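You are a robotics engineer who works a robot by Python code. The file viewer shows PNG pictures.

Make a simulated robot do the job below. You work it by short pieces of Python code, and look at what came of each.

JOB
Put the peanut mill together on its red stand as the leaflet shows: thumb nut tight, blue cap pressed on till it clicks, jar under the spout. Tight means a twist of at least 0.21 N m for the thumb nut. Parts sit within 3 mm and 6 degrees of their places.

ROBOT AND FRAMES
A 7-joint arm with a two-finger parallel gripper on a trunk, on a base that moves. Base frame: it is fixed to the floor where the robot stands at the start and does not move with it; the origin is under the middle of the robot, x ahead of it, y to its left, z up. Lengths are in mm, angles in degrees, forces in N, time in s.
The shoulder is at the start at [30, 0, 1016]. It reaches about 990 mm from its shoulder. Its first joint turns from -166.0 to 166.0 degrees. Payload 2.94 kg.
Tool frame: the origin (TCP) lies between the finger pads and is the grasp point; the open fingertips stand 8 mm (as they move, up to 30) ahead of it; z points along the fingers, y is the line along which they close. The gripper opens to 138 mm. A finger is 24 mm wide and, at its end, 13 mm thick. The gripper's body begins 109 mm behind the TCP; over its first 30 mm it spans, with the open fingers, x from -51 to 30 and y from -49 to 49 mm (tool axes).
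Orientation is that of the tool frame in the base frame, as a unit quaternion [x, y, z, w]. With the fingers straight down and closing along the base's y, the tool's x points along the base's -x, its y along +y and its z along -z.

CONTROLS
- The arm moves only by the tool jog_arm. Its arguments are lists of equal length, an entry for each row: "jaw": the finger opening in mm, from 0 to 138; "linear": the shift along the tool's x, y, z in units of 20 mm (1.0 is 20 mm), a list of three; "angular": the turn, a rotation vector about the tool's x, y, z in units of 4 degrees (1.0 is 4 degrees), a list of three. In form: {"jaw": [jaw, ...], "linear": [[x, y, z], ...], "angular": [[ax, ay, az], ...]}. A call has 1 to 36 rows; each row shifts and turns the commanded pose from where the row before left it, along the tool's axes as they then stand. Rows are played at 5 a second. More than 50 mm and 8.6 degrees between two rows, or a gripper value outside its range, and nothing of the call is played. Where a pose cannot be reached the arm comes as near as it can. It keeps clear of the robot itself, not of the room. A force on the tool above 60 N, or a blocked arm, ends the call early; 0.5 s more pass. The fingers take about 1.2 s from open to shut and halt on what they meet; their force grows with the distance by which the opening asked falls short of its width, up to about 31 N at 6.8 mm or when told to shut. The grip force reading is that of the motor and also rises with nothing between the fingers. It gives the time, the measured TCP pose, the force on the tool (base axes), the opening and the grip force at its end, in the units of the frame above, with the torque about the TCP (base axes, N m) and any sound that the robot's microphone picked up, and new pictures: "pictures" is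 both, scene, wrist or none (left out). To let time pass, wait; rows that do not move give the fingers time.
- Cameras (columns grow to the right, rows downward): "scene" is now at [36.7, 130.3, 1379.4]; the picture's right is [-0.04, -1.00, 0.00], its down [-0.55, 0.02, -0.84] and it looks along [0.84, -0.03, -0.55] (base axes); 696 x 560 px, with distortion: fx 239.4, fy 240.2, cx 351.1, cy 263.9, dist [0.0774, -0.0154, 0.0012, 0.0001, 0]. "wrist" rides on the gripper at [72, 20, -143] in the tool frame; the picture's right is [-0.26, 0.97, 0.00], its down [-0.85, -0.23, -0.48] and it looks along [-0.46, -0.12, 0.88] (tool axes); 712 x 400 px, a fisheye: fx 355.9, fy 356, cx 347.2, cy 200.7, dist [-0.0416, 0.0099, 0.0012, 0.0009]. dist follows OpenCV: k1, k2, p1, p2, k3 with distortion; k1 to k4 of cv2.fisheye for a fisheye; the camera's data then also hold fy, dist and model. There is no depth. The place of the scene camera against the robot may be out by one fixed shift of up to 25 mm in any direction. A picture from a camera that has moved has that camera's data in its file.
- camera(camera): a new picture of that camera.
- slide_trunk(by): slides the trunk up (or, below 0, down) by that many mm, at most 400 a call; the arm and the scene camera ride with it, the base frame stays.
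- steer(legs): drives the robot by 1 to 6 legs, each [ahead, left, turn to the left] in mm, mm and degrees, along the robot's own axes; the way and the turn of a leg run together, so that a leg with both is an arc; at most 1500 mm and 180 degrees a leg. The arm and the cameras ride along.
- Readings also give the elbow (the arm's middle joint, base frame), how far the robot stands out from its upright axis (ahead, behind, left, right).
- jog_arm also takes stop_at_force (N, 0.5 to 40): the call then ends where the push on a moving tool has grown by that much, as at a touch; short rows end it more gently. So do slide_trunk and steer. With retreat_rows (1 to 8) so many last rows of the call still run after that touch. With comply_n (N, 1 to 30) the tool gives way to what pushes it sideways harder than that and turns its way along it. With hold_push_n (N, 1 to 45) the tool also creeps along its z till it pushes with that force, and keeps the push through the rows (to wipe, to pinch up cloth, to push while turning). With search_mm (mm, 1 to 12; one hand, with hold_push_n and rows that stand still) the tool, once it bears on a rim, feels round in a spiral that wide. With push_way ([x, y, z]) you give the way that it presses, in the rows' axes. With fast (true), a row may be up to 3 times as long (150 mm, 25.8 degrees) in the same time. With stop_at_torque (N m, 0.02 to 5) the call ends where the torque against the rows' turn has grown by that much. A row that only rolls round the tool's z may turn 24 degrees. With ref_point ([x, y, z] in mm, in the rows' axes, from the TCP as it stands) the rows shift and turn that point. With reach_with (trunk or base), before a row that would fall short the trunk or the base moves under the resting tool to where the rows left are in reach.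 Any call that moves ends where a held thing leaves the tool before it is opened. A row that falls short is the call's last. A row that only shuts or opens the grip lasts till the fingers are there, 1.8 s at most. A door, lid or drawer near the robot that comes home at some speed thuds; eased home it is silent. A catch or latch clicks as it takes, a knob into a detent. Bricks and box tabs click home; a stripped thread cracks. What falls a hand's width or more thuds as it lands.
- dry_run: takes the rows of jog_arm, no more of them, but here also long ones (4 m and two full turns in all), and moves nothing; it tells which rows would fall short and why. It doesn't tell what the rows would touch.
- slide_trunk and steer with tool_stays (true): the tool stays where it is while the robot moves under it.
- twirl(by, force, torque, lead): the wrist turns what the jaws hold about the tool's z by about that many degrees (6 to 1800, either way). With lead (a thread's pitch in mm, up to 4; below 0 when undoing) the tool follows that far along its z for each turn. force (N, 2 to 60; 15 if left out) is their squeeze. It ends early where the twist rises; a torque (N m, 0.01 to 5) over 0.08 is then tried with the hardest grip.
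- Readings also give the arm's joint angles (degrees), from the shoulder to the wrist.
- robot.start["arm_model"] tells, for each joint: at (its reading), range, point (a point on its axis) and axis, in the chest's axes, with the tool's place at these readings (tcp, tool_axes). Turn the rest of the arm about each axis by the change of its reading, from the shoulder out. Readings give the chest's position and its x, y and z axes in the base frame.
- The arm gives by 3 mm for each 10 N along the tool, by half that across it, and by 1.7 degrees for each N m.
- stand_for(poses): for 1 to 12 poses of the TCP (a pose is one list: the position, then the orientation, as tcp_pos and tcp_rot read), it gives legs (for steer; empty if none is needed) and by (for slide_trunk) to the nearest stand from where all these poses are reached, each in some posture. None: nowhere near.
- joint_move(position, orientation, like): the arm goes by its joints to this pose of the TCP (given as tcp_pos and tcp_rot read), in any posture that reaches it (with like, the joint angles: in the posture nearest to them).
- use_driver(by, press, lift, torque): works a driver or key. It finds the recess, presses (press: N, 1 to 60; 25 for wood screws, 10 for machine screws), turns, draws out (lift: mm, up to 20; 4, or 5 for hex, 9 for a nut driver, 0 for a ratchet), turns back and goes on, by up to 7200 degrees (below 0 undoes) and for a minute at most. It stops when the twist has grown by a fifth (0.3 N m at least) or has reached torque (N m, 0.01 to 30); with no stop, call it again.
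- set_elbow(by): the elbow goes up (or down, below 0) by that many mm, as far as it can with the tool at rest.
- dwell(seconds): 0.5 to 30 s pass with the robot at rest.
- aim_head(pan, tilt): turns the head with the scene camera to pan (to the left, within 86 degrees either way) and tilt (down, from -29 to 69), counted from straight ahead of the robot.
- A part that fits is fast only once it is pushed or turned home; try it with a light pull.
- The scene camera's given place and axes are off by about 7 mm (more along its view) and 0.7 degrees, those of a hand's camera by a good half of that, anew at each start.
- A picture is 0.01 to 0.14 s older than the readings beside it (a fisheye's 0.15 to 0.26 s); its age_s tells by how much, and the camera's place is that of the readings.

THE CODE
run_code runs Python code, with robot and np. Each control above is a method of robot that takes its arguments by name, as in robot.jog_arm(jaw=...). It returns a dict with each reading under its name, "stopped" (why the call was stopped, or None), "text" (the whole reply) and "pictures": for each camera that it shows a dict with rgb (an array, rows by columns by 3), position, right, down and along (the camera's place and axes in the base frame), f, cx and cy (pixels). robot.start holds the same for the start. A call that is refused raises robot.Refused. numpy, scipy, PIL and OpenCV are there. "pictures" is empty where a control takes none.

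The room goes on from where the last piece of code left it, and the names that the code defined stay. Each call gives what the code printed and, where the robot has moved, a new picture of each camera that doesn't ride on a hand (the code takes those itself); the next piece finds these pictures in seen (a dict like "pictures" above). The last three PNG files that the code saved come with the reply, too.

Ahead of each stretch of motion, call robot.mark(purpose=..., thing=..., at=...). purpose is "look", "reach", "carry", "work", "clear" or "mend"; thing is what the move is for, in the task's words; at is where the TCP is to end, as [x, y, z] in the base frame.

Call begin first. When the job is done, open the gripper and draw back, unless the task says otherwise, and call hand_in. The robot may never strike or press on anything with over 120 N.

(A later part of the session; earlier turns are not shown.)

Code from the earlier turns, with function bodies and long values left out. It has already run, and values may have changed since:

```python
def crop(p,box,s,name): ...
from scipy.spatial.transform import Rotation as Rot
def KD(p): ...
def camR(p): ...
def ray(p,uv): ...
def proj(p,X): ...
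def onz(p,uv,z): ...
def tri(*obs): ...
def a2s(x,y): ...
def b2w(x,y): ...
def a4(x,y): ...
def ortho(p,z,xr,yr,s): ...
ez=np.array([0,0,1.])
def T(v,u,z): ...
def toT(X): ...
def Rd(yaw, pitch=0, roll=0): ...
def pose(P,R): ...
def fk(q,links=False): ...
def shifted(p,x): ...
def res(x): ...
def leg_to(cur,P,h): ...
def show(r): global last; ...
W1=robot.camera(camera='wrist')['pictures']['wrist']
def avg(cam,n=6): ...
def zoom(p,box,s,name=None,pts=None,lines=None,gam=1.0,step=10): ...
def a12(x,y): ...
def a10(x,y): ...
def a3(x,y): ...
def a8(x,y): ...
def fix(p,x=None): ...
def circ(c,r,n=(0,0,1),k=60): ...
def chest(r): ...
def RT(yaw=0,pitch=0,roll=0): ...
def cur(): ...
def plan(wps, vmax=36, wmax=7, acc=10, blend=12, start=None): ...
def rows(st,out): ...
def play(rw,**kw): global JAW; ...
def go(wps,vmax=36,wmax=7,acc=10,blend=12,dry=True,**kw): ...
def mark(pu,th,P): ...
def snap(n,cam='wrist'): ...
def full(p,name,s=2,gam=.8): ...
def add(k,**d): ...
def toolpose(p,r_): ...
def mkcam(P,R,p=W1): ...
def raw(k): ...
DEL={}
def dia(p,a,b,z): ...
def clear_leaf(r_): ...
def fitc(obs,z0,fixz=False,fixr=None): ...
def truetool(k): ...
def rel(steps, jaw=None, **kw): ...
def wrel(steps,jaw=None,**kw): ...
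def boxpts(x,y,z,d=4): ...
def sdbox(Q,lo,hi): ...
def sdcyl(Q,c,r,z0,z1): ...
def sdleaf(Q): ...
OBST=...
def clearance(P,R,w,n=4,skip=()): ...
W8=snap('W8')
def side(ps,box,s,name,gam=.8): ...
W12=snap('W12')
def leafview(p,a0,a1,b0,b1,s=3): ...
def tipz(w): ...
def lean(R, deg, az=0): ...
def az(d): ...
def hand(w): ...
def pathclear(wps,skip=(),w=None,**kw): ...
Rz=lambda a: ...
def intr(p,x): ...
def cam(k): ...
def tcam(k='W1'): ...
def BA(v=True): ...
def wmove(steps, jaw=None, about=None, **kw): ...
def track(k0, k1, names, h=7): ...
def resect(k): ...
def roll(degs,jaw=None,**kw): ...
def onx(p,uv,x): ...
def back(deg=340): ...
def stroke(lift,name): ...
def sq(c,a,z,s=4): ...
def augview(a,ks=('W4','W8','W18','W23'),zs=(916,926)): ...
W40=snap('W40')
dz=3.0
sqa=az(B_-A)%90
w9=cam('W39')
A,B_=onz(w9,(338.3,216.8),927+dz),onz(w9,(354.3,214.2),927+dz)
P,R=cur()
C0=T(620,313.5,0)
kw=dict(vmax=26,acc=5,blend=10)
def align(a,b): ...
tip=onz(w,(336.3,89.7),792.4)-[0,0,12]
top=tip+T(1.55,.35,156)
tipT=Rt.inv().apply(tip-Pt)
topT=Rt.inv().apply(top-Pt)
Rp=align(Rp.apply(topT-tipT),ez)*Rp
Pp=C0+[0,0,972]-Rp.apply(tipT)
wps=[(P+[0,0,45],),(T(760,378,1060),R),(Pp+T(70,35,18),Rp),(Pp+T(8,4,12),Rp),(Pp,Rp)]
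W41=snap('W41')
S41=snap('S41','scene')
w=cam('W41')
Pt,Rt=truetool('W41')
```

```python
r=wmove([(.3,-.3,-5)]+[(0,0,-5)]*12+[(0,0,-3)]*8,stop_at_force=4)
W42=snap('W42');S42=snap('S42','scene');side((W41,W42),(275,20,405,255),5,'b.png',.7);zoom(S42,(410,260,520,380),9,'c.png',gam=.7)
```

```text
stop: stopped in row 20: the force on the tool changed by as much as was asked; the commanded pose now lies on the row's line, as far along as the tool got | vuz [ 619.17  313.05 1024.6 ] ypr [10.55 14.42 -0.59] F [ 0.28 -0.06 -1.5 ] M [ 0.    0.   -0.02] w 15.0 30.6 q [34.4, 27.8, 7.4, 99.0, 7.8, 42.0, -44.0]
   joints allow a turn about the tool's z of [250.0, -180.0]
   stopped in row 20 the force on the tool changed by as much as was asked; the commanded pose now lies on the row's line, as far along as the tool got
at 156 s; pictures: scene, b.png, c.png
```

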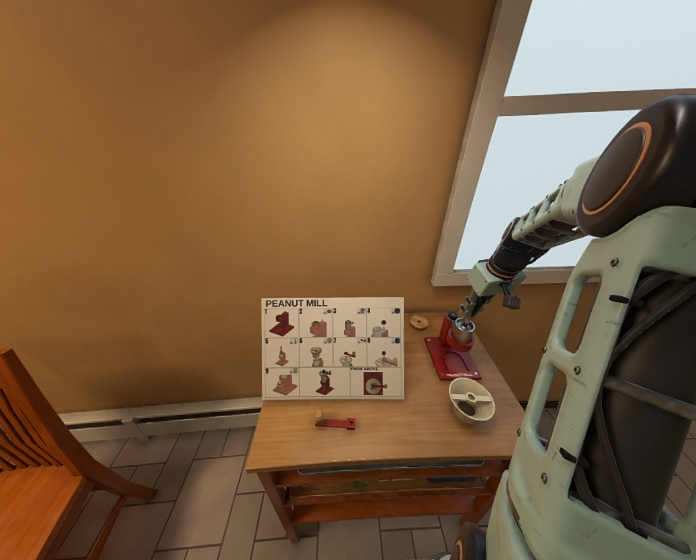

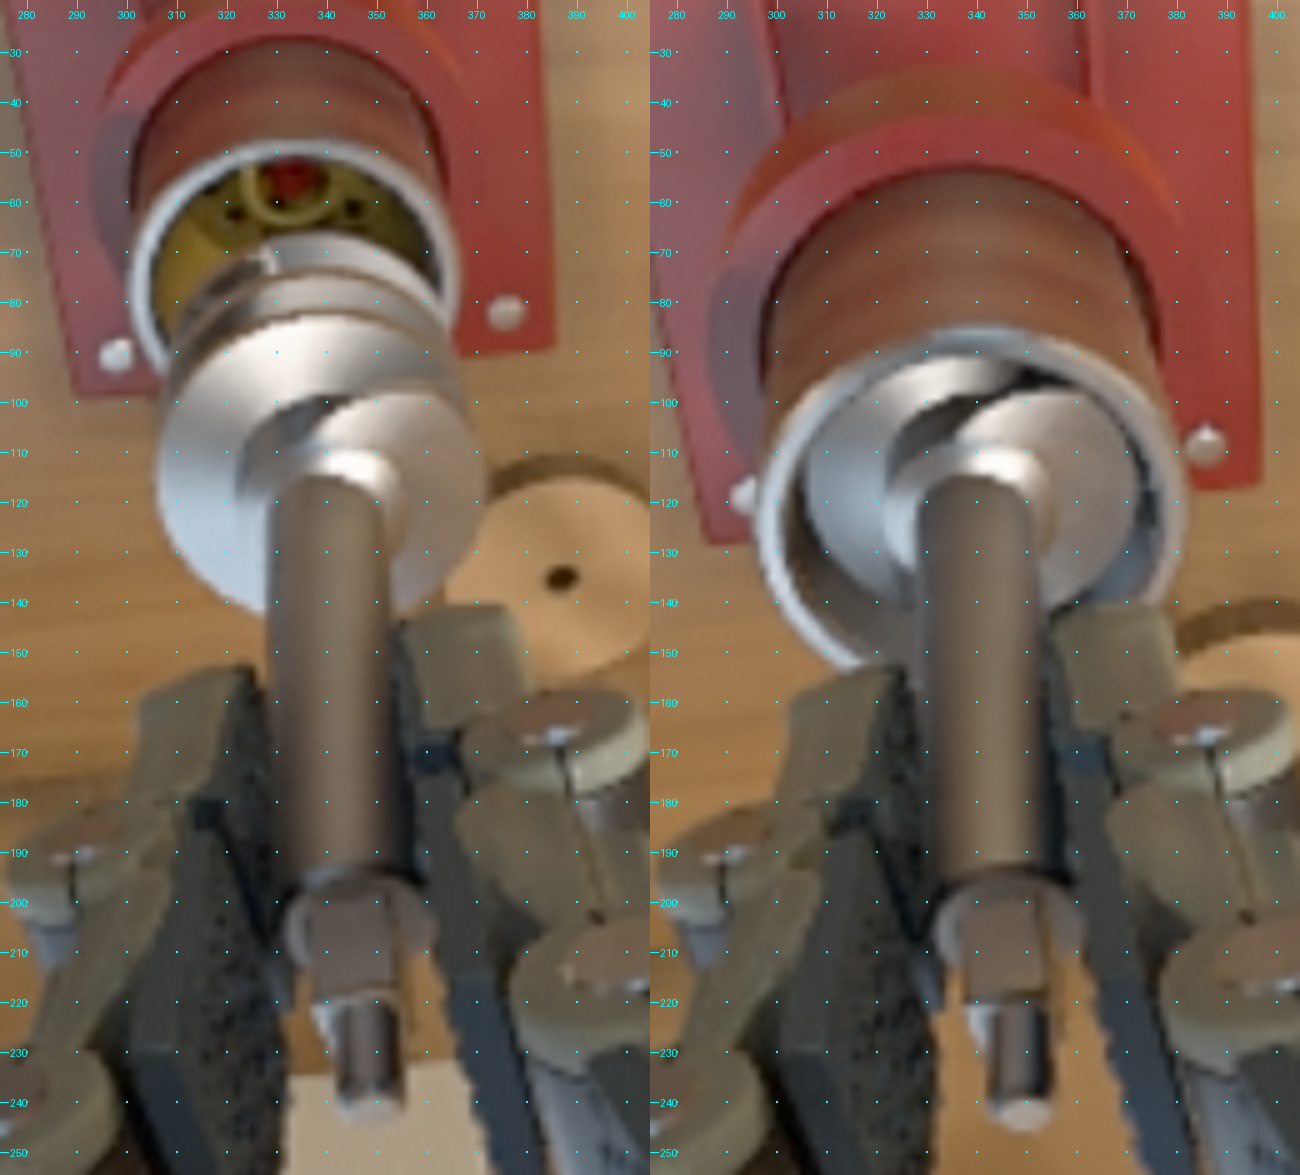

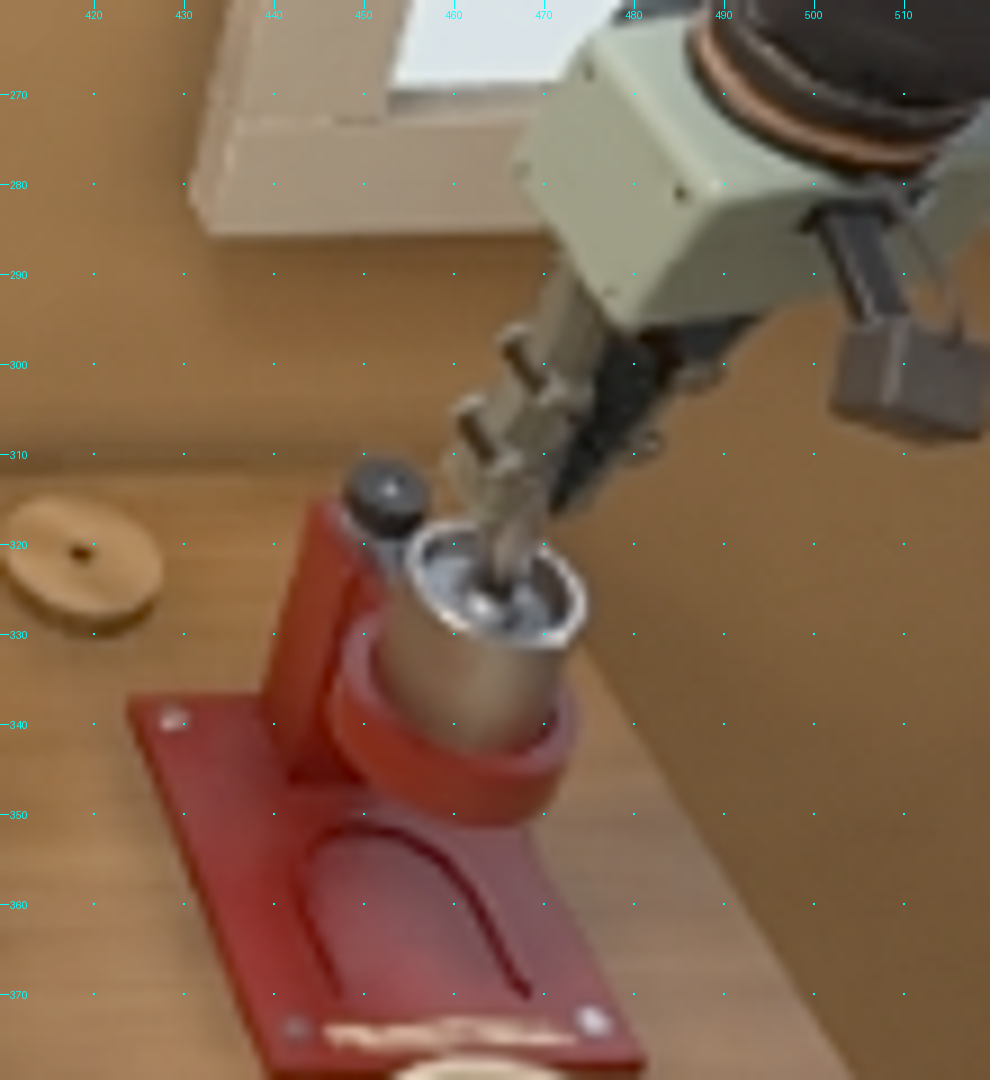

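```python
zoom(W8,(55,225,200,370),7,'a.png',gam=.9);zoom(W12,(110,95,245,235),7,'b.png',gam=1.1);zoom(W1,(400,10,540,150),7,'c.png',gam=1.2)
```

```text
at 156 s; pictures: a.png, b.png, c.png
```

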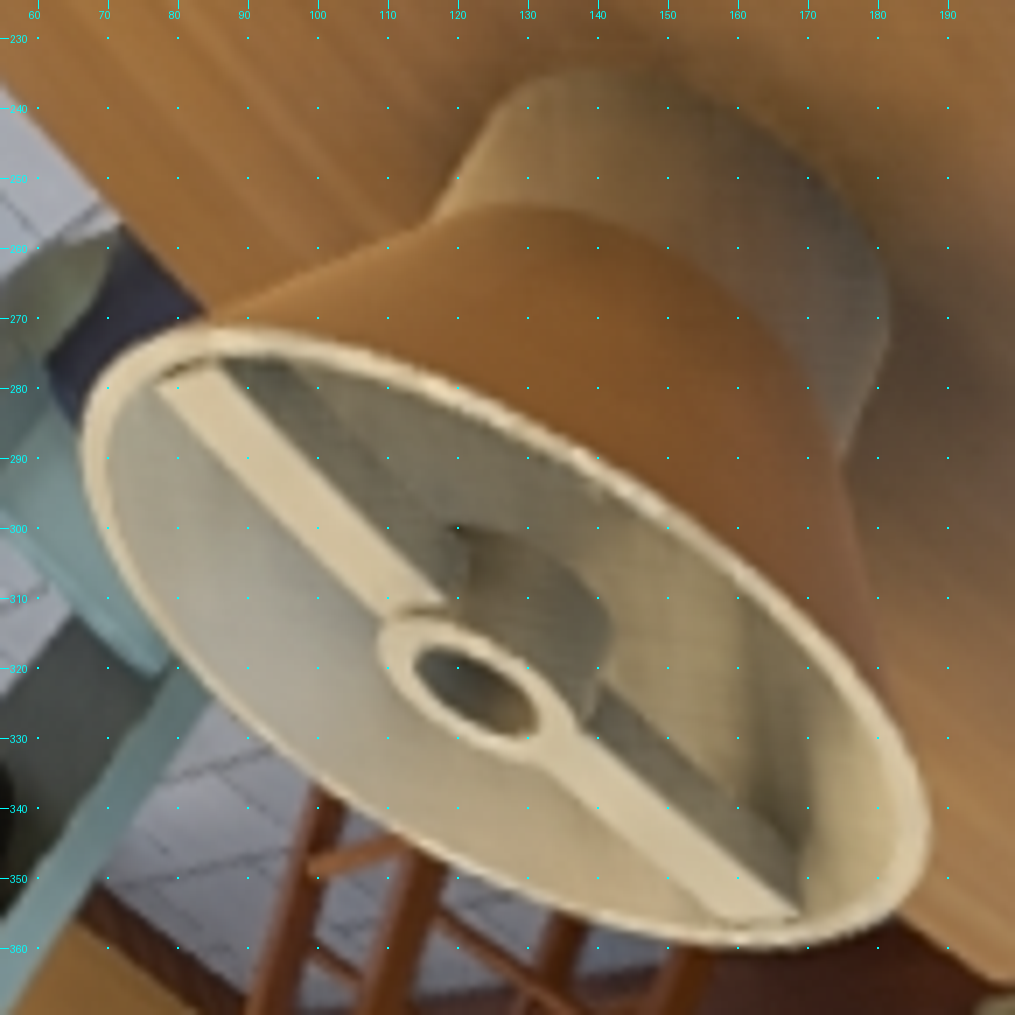

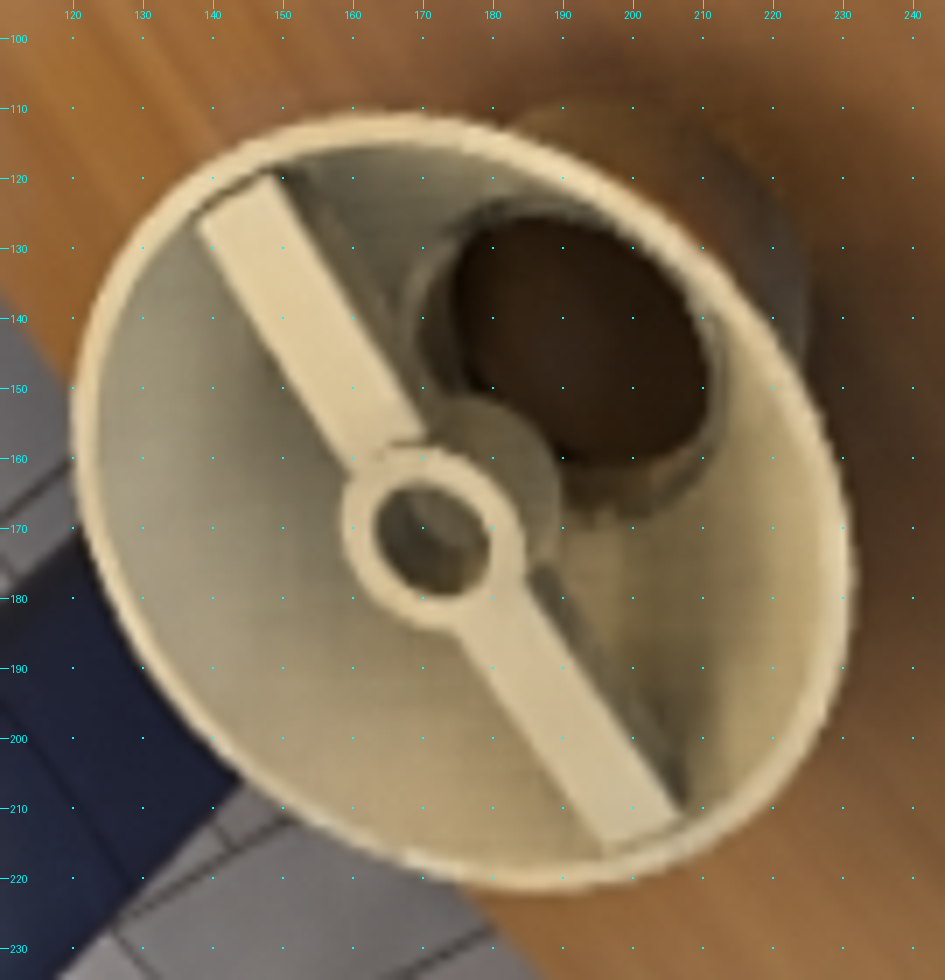

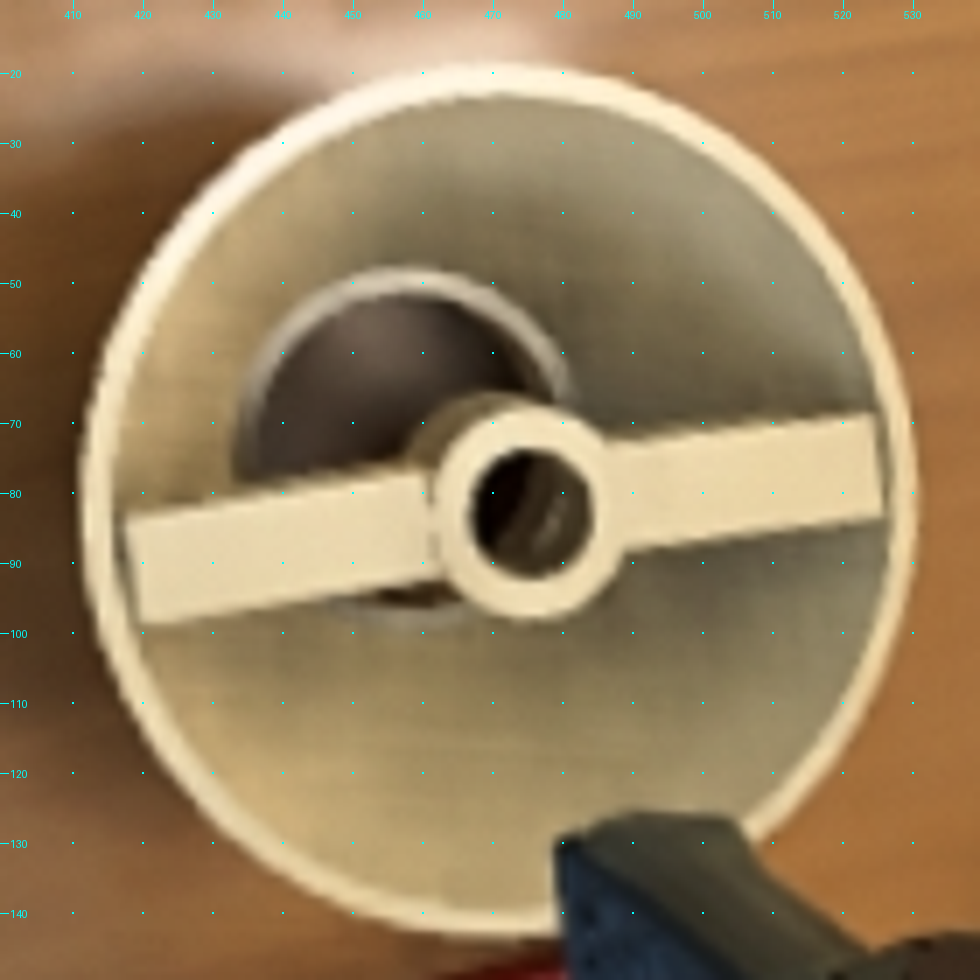

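```python
c8,c12,c1=cam('W8'),cam('W12'),cam('W1')
print('rim');Hr,_=fitc([(c8,[(66,291),(88,271.3),(187.5,343),(163,359.8),(130,284),(100,338.5)]),(c12,[(119.5,155),(163,110.5),(232,178),(187,222.5),(210,130),(138,202)]),(c1,[(410.7,80),(531,82),(470,18),(468,144),(430,35),(514,38)])],848)
print('hub');Hh,_=fitc([(c8,[(108.5,317),(116,312.8),(138,329),(130,333.7)]),(c12,[(158.2,169),(170,158.3),(184.8,173),(173,184.7)]),(c1,[(461.5,83),(475.5,67.5),(475.5,98.3),(488,74)])],848)
print('bore');fitc([(c12,[(163,170),(170.5,163.3),(179.8,172.5),(172.5,179.8)]),(c1,[(466.8,83),(484.5,83),(475.5,73.6),(475.5,92.3)])],Hh[2],True)
print('hub bottom',[proj(c8,circ(Hh-[0,0,h],13)).max(0)[0] for h in(12,16,20)])
print('foot');fitc([(c8,[(126,240),(141,234),(165,246),(182,268)]),(c12,[(185,112),(198,108.5),(215,119),(225,140)])],779,True)
for k,a,b in[(c1,(418.8,91.3),(524.8,76)),(c12,(143,122.7),(201.8,214)),(c8,(81.5,278),(162.5,355.7))]:print(az(onz(k,b,847)-onz(k,a,847)))
```

```text
rim
circle [469.44 338.02 847.43] dia 111.25 rms 0.8
hub
circle [469.86 338.19 848.87] dia 26.59 rms 0.31
bore
circle [469.73 338.18 848.87] dia 16.35 rms 0.1
hub bottom [np.float64(141.87201390892326), np.float64(143.4269873598516), np.float64(144.97573759040148)]
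foot
circle [469.87 338.35 779.  ] dia 61.55 rms 0.96
85.80739054688803
-94.43983607822379
-95.28090615838791
at 156 s; pictures: none, as the robot has not moved
```

```python
HELD=None;OBST['auger']=lambda Q:sdcyl(Q,(620,313.6),8,900,1052);OBST['hopper']=lambda Q:sdcyl(Q,(469.6,338.2),56,777,849);OBST['holder']=lambda Q:sdcyl(Q,(790,380.6),35,777,793)
P,R=cur();d=Rz(10.5).apply(T(-1,0,0))
mark('clear','auger',P+45*d)
r=rel([[0,0,0]],38)
Rh=RT(85.4,0);H0=np.r_[Hh[:2],0]
wps=[(P+45*d+[0,0,3],),(T(490,333,975),RT(65,3)),(H0+[0,0,925],Rh),(H0+[0,0,898],Rh)];kw=dict(vmax=30,wmax=8,acc=9,blend=10)
print(pathclear(wps,**kw))
mark('reach','hopper',H0+[0,0,863])
r=go(wps,**kw)
W43=snap('W43');S43=snap('S43','scene');full(W43,'a.png');zoom(W43,(230,50,460,260),5,'b.png',gam=1);zoom(S43,(410,260,520,380),9,'c.png',gam=.7)
```

```text
stop: None | vuz [ 619.23  312.96 1024.6 ] ypr [10.55 14.42 -0.59] F [-0.3   0.28  0.2 ] M [0. 0. 0.] w 38.5 0.1 q [34.4, 27.8, 7.4, 98.9, 7.7, 42.0, -44.0]
   mean force [-0.05, -0.01, -0.33]
   joints allow a turn about the tool's z of [250.0, -180.0]
([((10.2, 'f+', 'auger'), 0), ((10.3, 'f+', 'auger'), 1), ((16.0, 'f+', 'hopper'), 15), ((19.5, 'f+', 'hopper'), 14), ((21.9, 'f+', 'auger'), 2)], 16)
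stop: None | vuz [469.65 337.84 897.2 ] ypr [85.2  -0.05 -0.1 ] F [1.08 0.72 0.5 ] M [0.02 0.01 0.01] w 38.5 0.1 q [42.9, 31.1, 15.0, 120.9, -15.7, 29.6, -101.5]
   joints allow a turn about the tool's z of [340.0, -110.0]
at 161 s; pictures: scene, a.png, b.png, c.png
```

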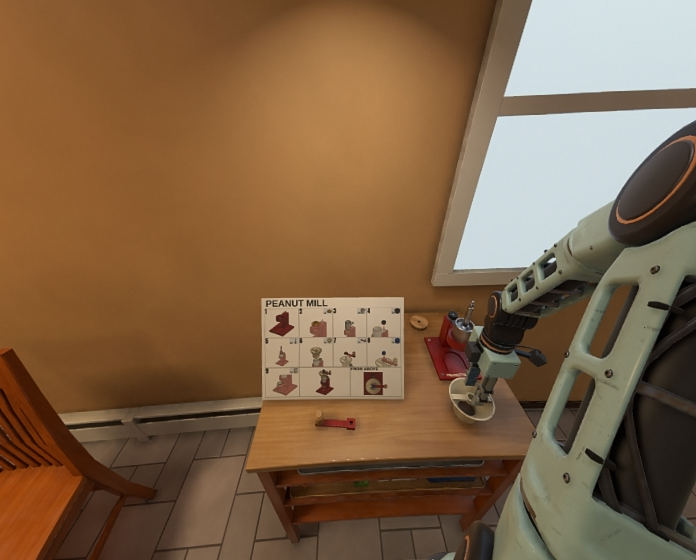

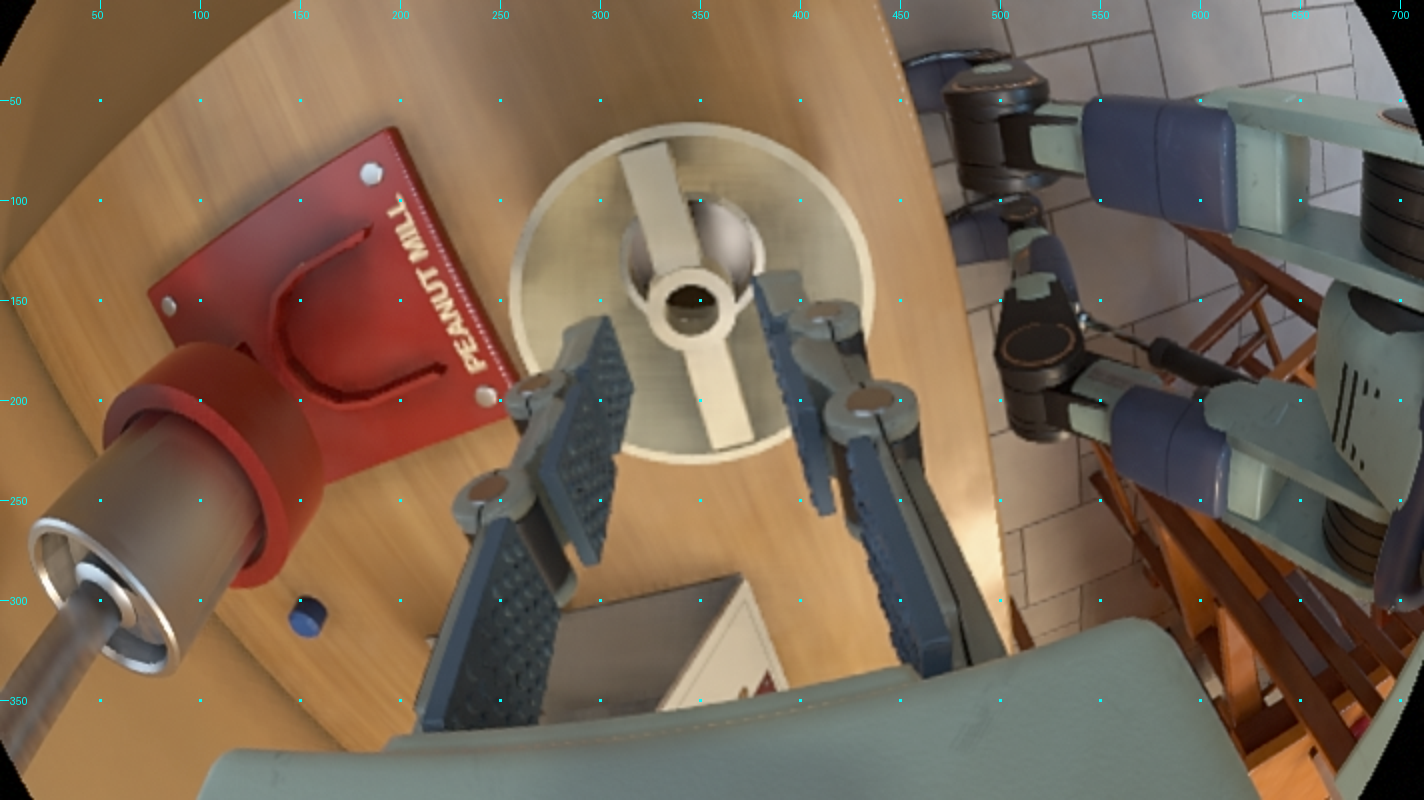

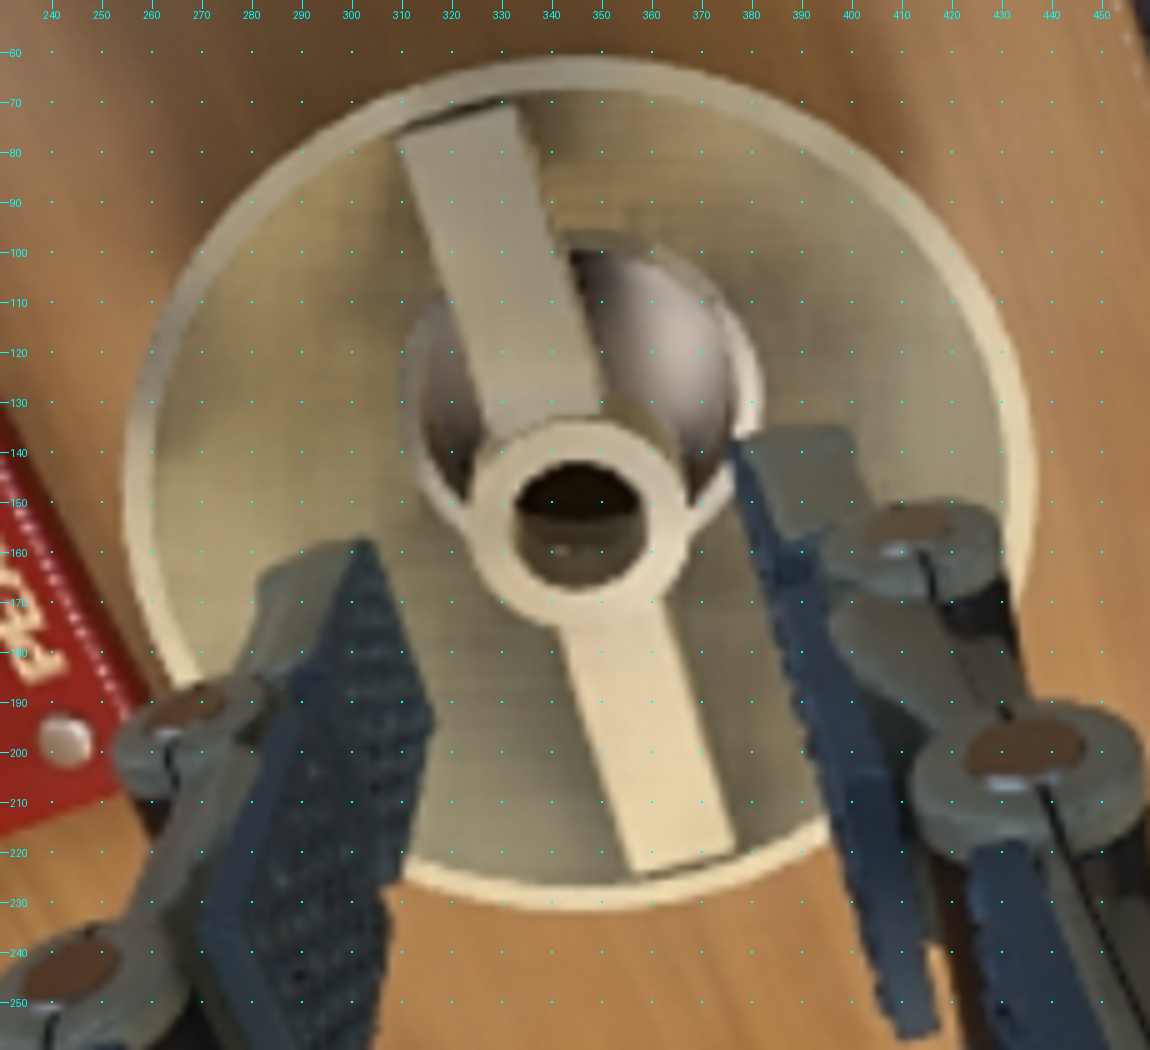

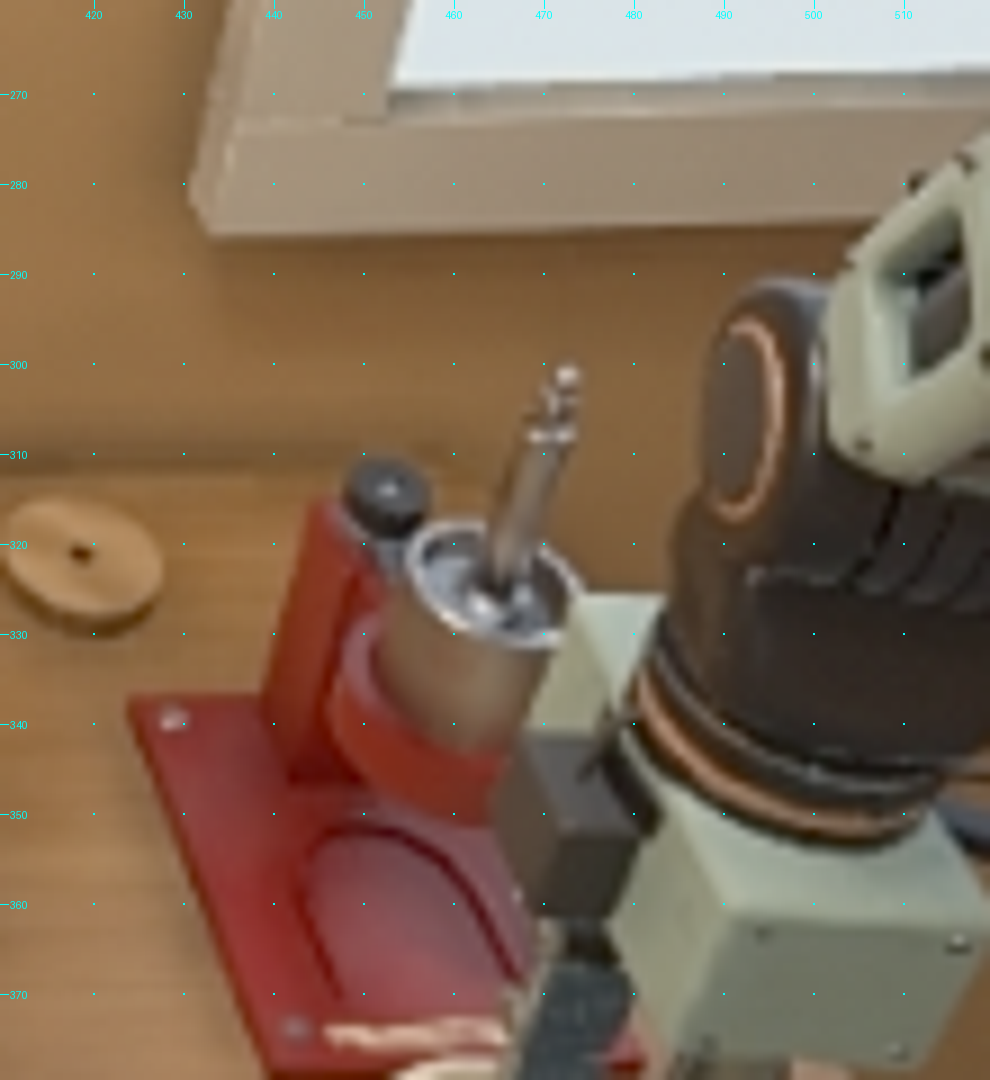

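```python
add('W43',hop=(345.6,154.7),sFL=(242.6,198),sFR=b2w(371,174),sBR=b2w(168,306),cap=b2w(304,621),lBR=b2w(744,573))
PT=BA(['hop','sFL','ring'])
w=cam('W43');Pt,Rt=truetool('W43');h=Rt.inv().apply(onz(w,(345.6,154.7),PT['hop'][2])-Pt);print(h,Rt.inv().apply(PT['hop']-Pt))
fitc([(w,[(254.3,150),(437.5,146),(345,60.7),(345,231.8),(280,88),(410,87),(310,225),(396,217)])],847.5,True)
print(az(onz(w,(366.5,221.7),847)-onz(w,(320.5,73.8),847)))
if np.abs(h[:2]).max()<4:
    r=rel([[h[0]*.5,h[1]*.5,6],[h[0]*.5,h[1]*.5,11],[0,0,9],[0,0,5],[0,0,2.5]])
    if r['stopped'] is None and np.linalg.norm(r['force'])<2.5: r=rel([[0,0,0]],0)
W44=snap('W44');zoom(W44,(220,60,470,290),5,'b.png',gam=1)
```

```text
{'S': array([ 3.87, 13.8 ,  2.02, -0.05, -0.55,  0.02]), 'W': array([ 1.16,  1.46, -4.06, -0.39,  0.24,  0.22])} {'W': array([ 0.,  0.,  0., -0.]), 'S': array([-0.,  0., -0., -0.])} 196.5 cam in tool [  74.02   20.09 -147.06]
hop [469.37 338.37 848.52] {'S1': 0.4, 'S0': 0.4, 'W1': 0.6, 'W2': 0.5, 'W8': 0.6, 'W12': 0.1, 'W15': 0.7, 'W23': 0.5, 'W43': 0.3}
sFL [570.69 365.29 790.54] {'W0': 0.5, 'S1': 0.1, 'W3': 0.2, 'W2': 0.6, 'S7': 0.1, 'W8': 0.4, 'W12': 0.2, 'W15': 0.3, 'W14': 0.6, 'S18': 0.3, 'W43': 0.3}
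ring [619.71 313.8  905.82] {'S1': 0.6, 'S0': 0.4, 'W1': 0.1, 'W3': 0.2, 'W2': 0.2, 'W7': 0.4, 'S7': 0.4}
[ 0.11  0.03 48.96] [ 0.18 -0.1  48.96]
circle [469.19 338.35 847.5 ] dia 110.34 rms 0.24
85.90183561296355
stop: None | vuz [469.12 337.37 862.4 ] ypr [85.2  -0.05 -0.1 ] F [ 0.22 -0.69  0.4 ] M [-0.02 -0.   -0.03] w 38.5 0.0 q [41.0, 35.8, 12.8, 120.8, -17.8, 25.0, -99.7]
   joints allow a turn about the tool's z of [340.0, -110.0]
stop: None | vuz [469.26 337.34 862.4 ] ypr [85.2  -0.05 -0.1 ] F [0.33 0.58 0.1 ] M [-0.01 -0.02  0.  ] w 25.7 31.2 q [41.0, 35.8, 12.8, 120.8, -17.8, 25.0, -99.7]
   mean force [-0.11, 0.1, -0.16]
   joints allow a turn about the tool's z of [340.0, -110.0]
at 163 s; pictures: scene, b.png
```

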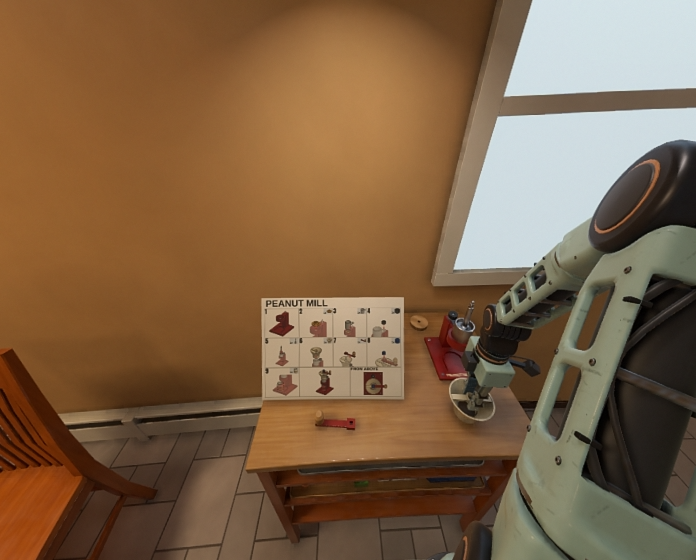

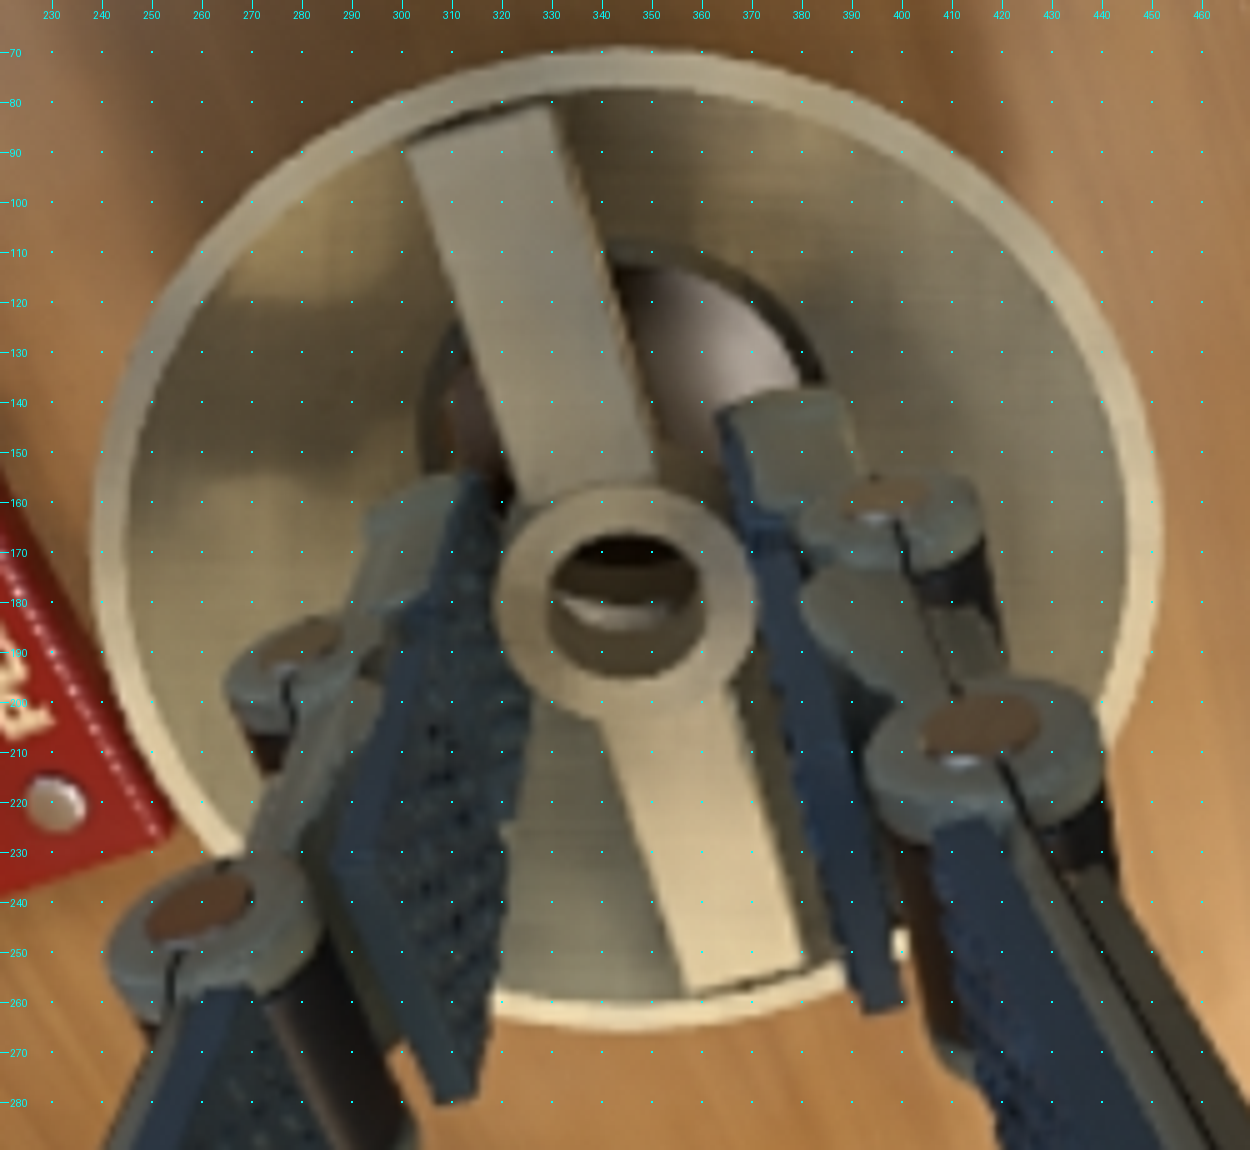

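```python
DEL['S43']=DEL['S18'];s=cam('S43');print(proj(s,T(620,313.6,1051)),proj(s,PT['sBL']),proj(s,T(620,313.6,955)))
w=cam('W43');zoom(W43,(0,230,130,400),6,'c.png',gam=.7,lines=[proj(w,circ(T(620,313.6,z),r_)) for z,r_ in((955,27),(965,7.5),(985,7.5),(1000,7.5))])
w=cam('W44');Pt,Rt=truetool('W44');hubT=Rt.inv().apply(onz(w,(345,180.7),848.7)-Pt);bar=az(onz(w,(368.5,256),847)-onz(w,(315.5,85),847));print(hubT,bar)
P,R=cur();HELD=np.concatenate([circ(hubT+[0,0,z],r_) for z,r_ in((1,55.5),(20,44),(40,31),(70,31))])
Rp=Rz(90.8-bar)*R;Pp=C0+[0,0,1136]-Rp.apply(hubT)
wps=[(P+[0,0,60],),(T(490,335,1100),Rp),(Pp+T(-70,10,16),Rp),(Pp+T(-8,1,12),Rp),(Pp,Rp)];kw=dict(vmax=30,acc=7,blend=12)
print(pathclear(wps,('hopper','table'),26,**kw))
mark('carry','hopper',Pp-[0,0,120])
r=go(wps,**kw)
W45=snap('W45');S45=snap('S45','scene');full(W45,'a.png',gam=1);zoom(S45,(410,240,540,380),8,'b.png',gam=.7)
```

```text
[472.66 301.32] [428.66 339.3 ] [464.24 325.34]
[-0.04 -0.37 13.8 ] 85.38520929641162
([((26.6, 'held', 'auger'), 15), ((26.7, 'held', 'auger'), 18), ((27.1, 'held', 'auger'), 17), ((27.8, 'held', 'auger'), 14), ((28.3, 'held', 'auger'), 16)], 19)
stop: None | vuz [ 619.4   315.24 1149.4 ] ypr [90.73 -0.    0.  ] F [ 0.97 -0.2  -1.1 ] M [ 0.02  0.   -0.01] w 25.7 31.3 q [38.8, 30.4, 22.6, 73.4, -11.5, 78.3, -107.5]
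   joints allow a turn about the tool's z of [300.0, -70.0]
at 167 s; pictures: scene, c.png, a.png, b.png
```

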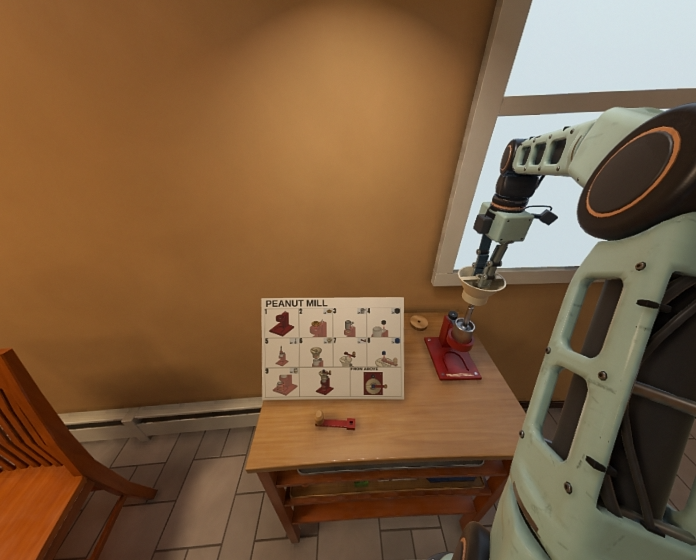

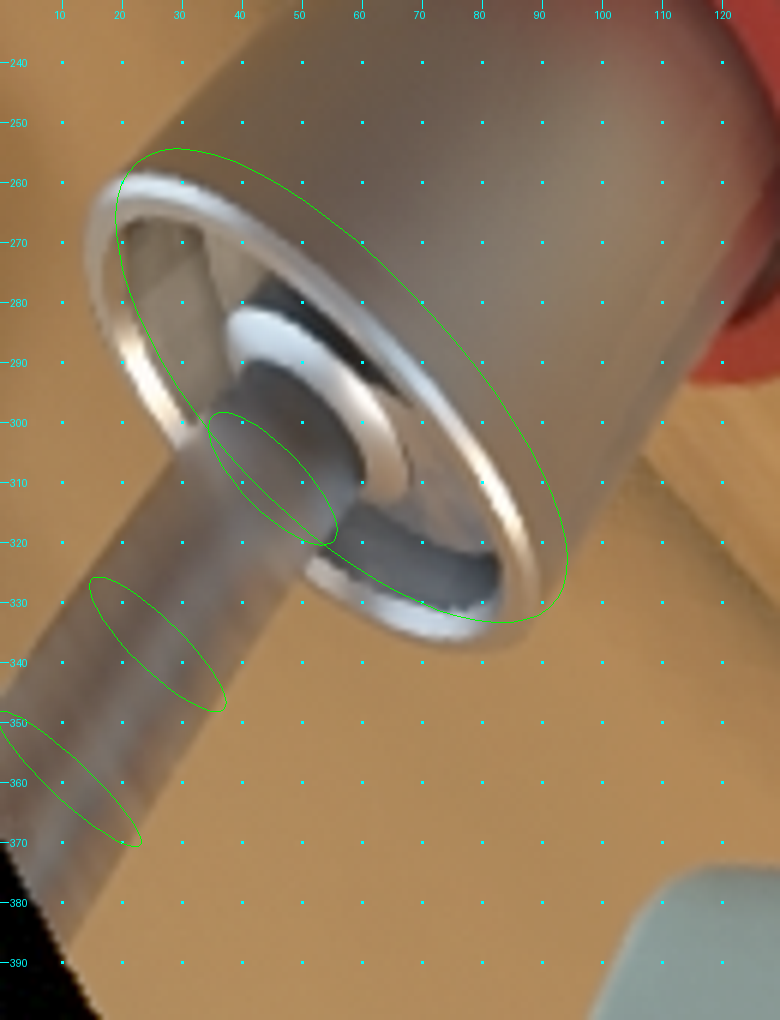

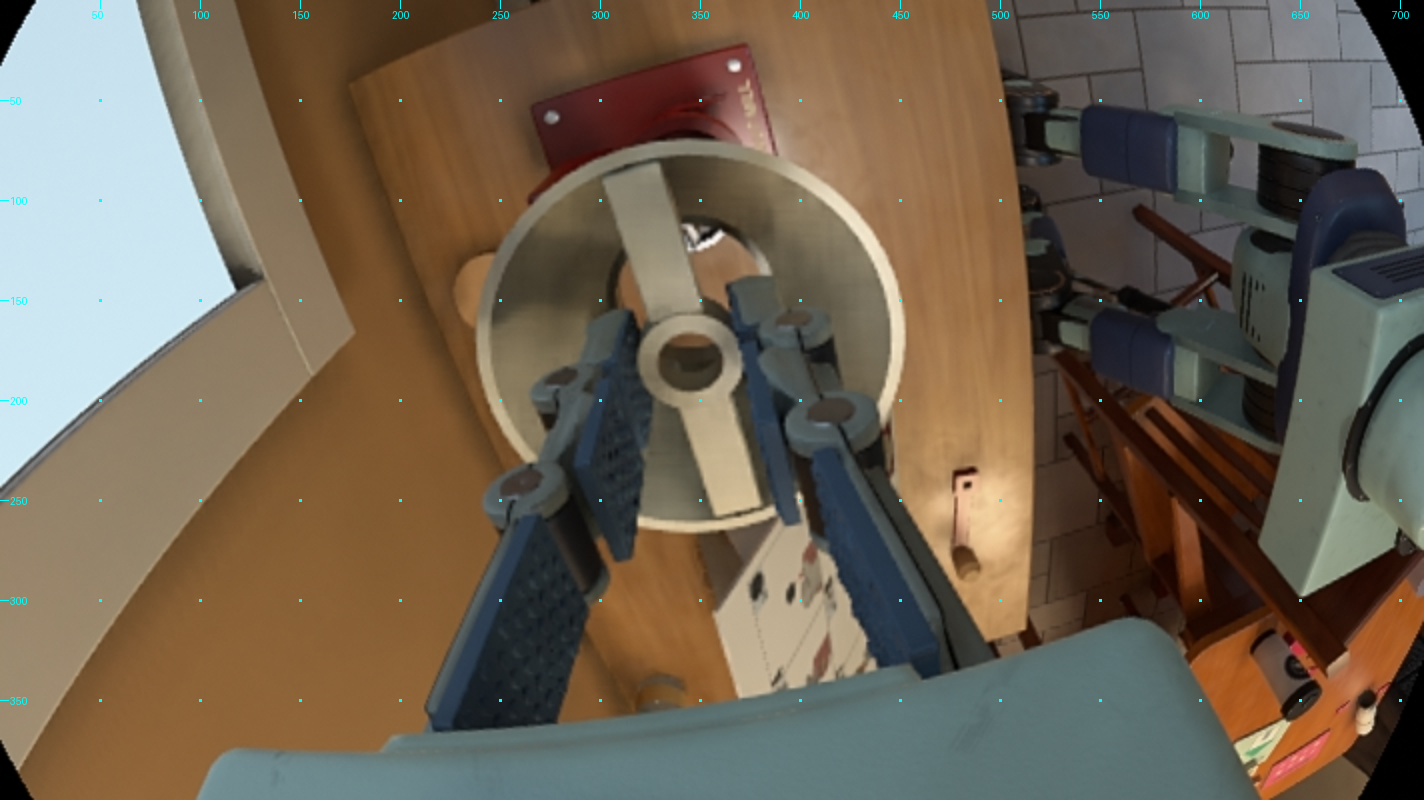

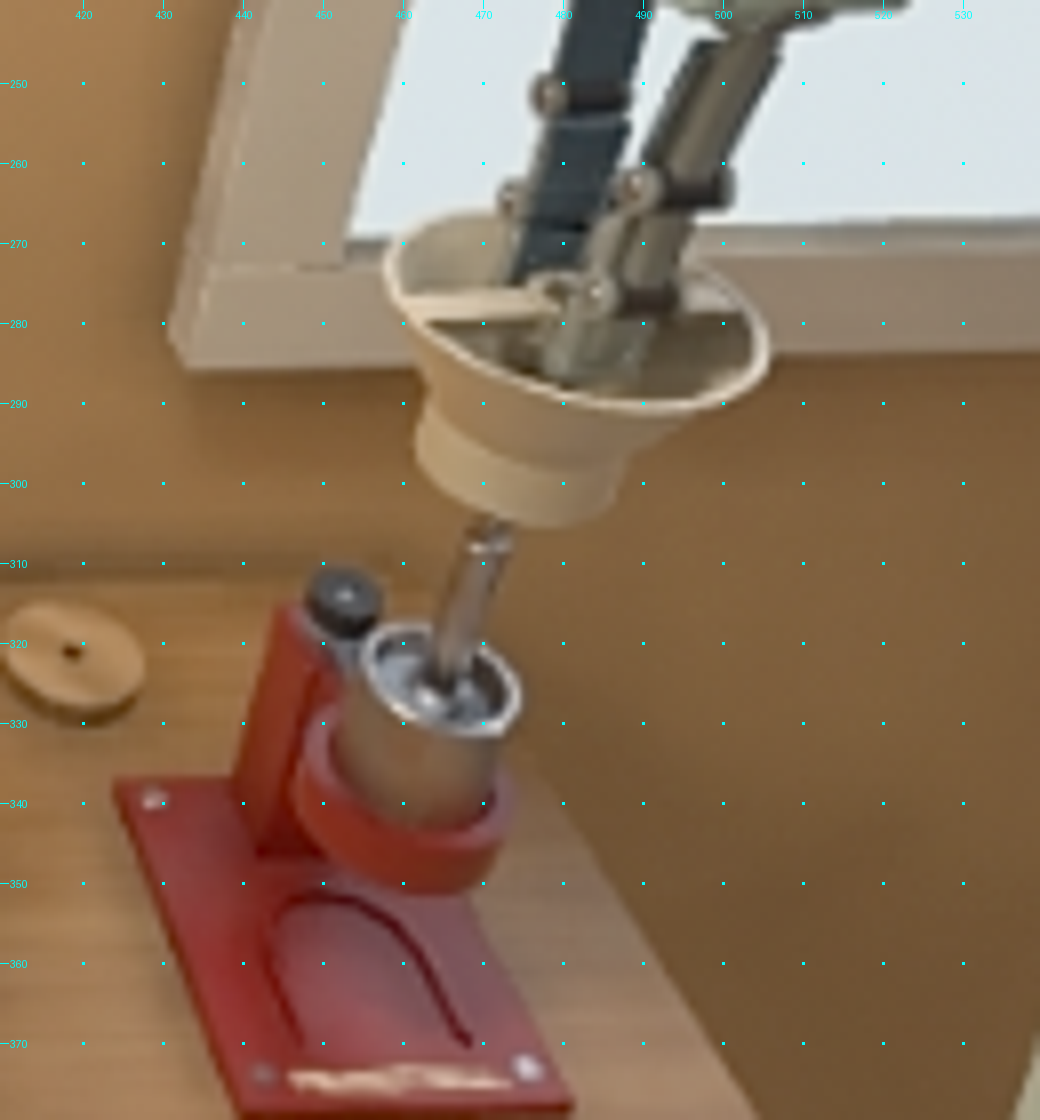

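```python
add('W45',sBR=b2w(551.5,117.5),sFR=b2w(735,66),casing=b2w(355,332),crank=b2w(967,485));resect('W45')
Pt,Rt=truetool('W45');e=(C0-(Pt+Rt.apply(hubT)))*[1,1,0];print(toT(e))
P,R=cur()
r=go([(P+e+[0,0,-30],),(P+e+[0,0,-84],)],vmax=18,acc=6,blend=4)
W46=snap('W46');zoom(W46,(305,140,385,220),12,'a.png',gam=.8)
```

```text
W45 ['sFR', 'sBR', 'crank', 'casing'] 0.6 tool [ 618.1   315.69 1149.95]
[ 1.54 -2.25  0.  ]
stop: None | vuz [ 621.97  312.26 1067.6 ] ypr [90.89  0.05 -0.16] F [ 0.22  0.03 -2.1 ] M [-0.01 -0.01  0.04] w 25.7 30.5 q [38.7, 34.2, 21.4, 81.2, -12.9, 66.9, -106.4]
   joints allow a turn about the tool's z of [320.0, -90.0]
at 169 s; pictures: scene, a.png
```

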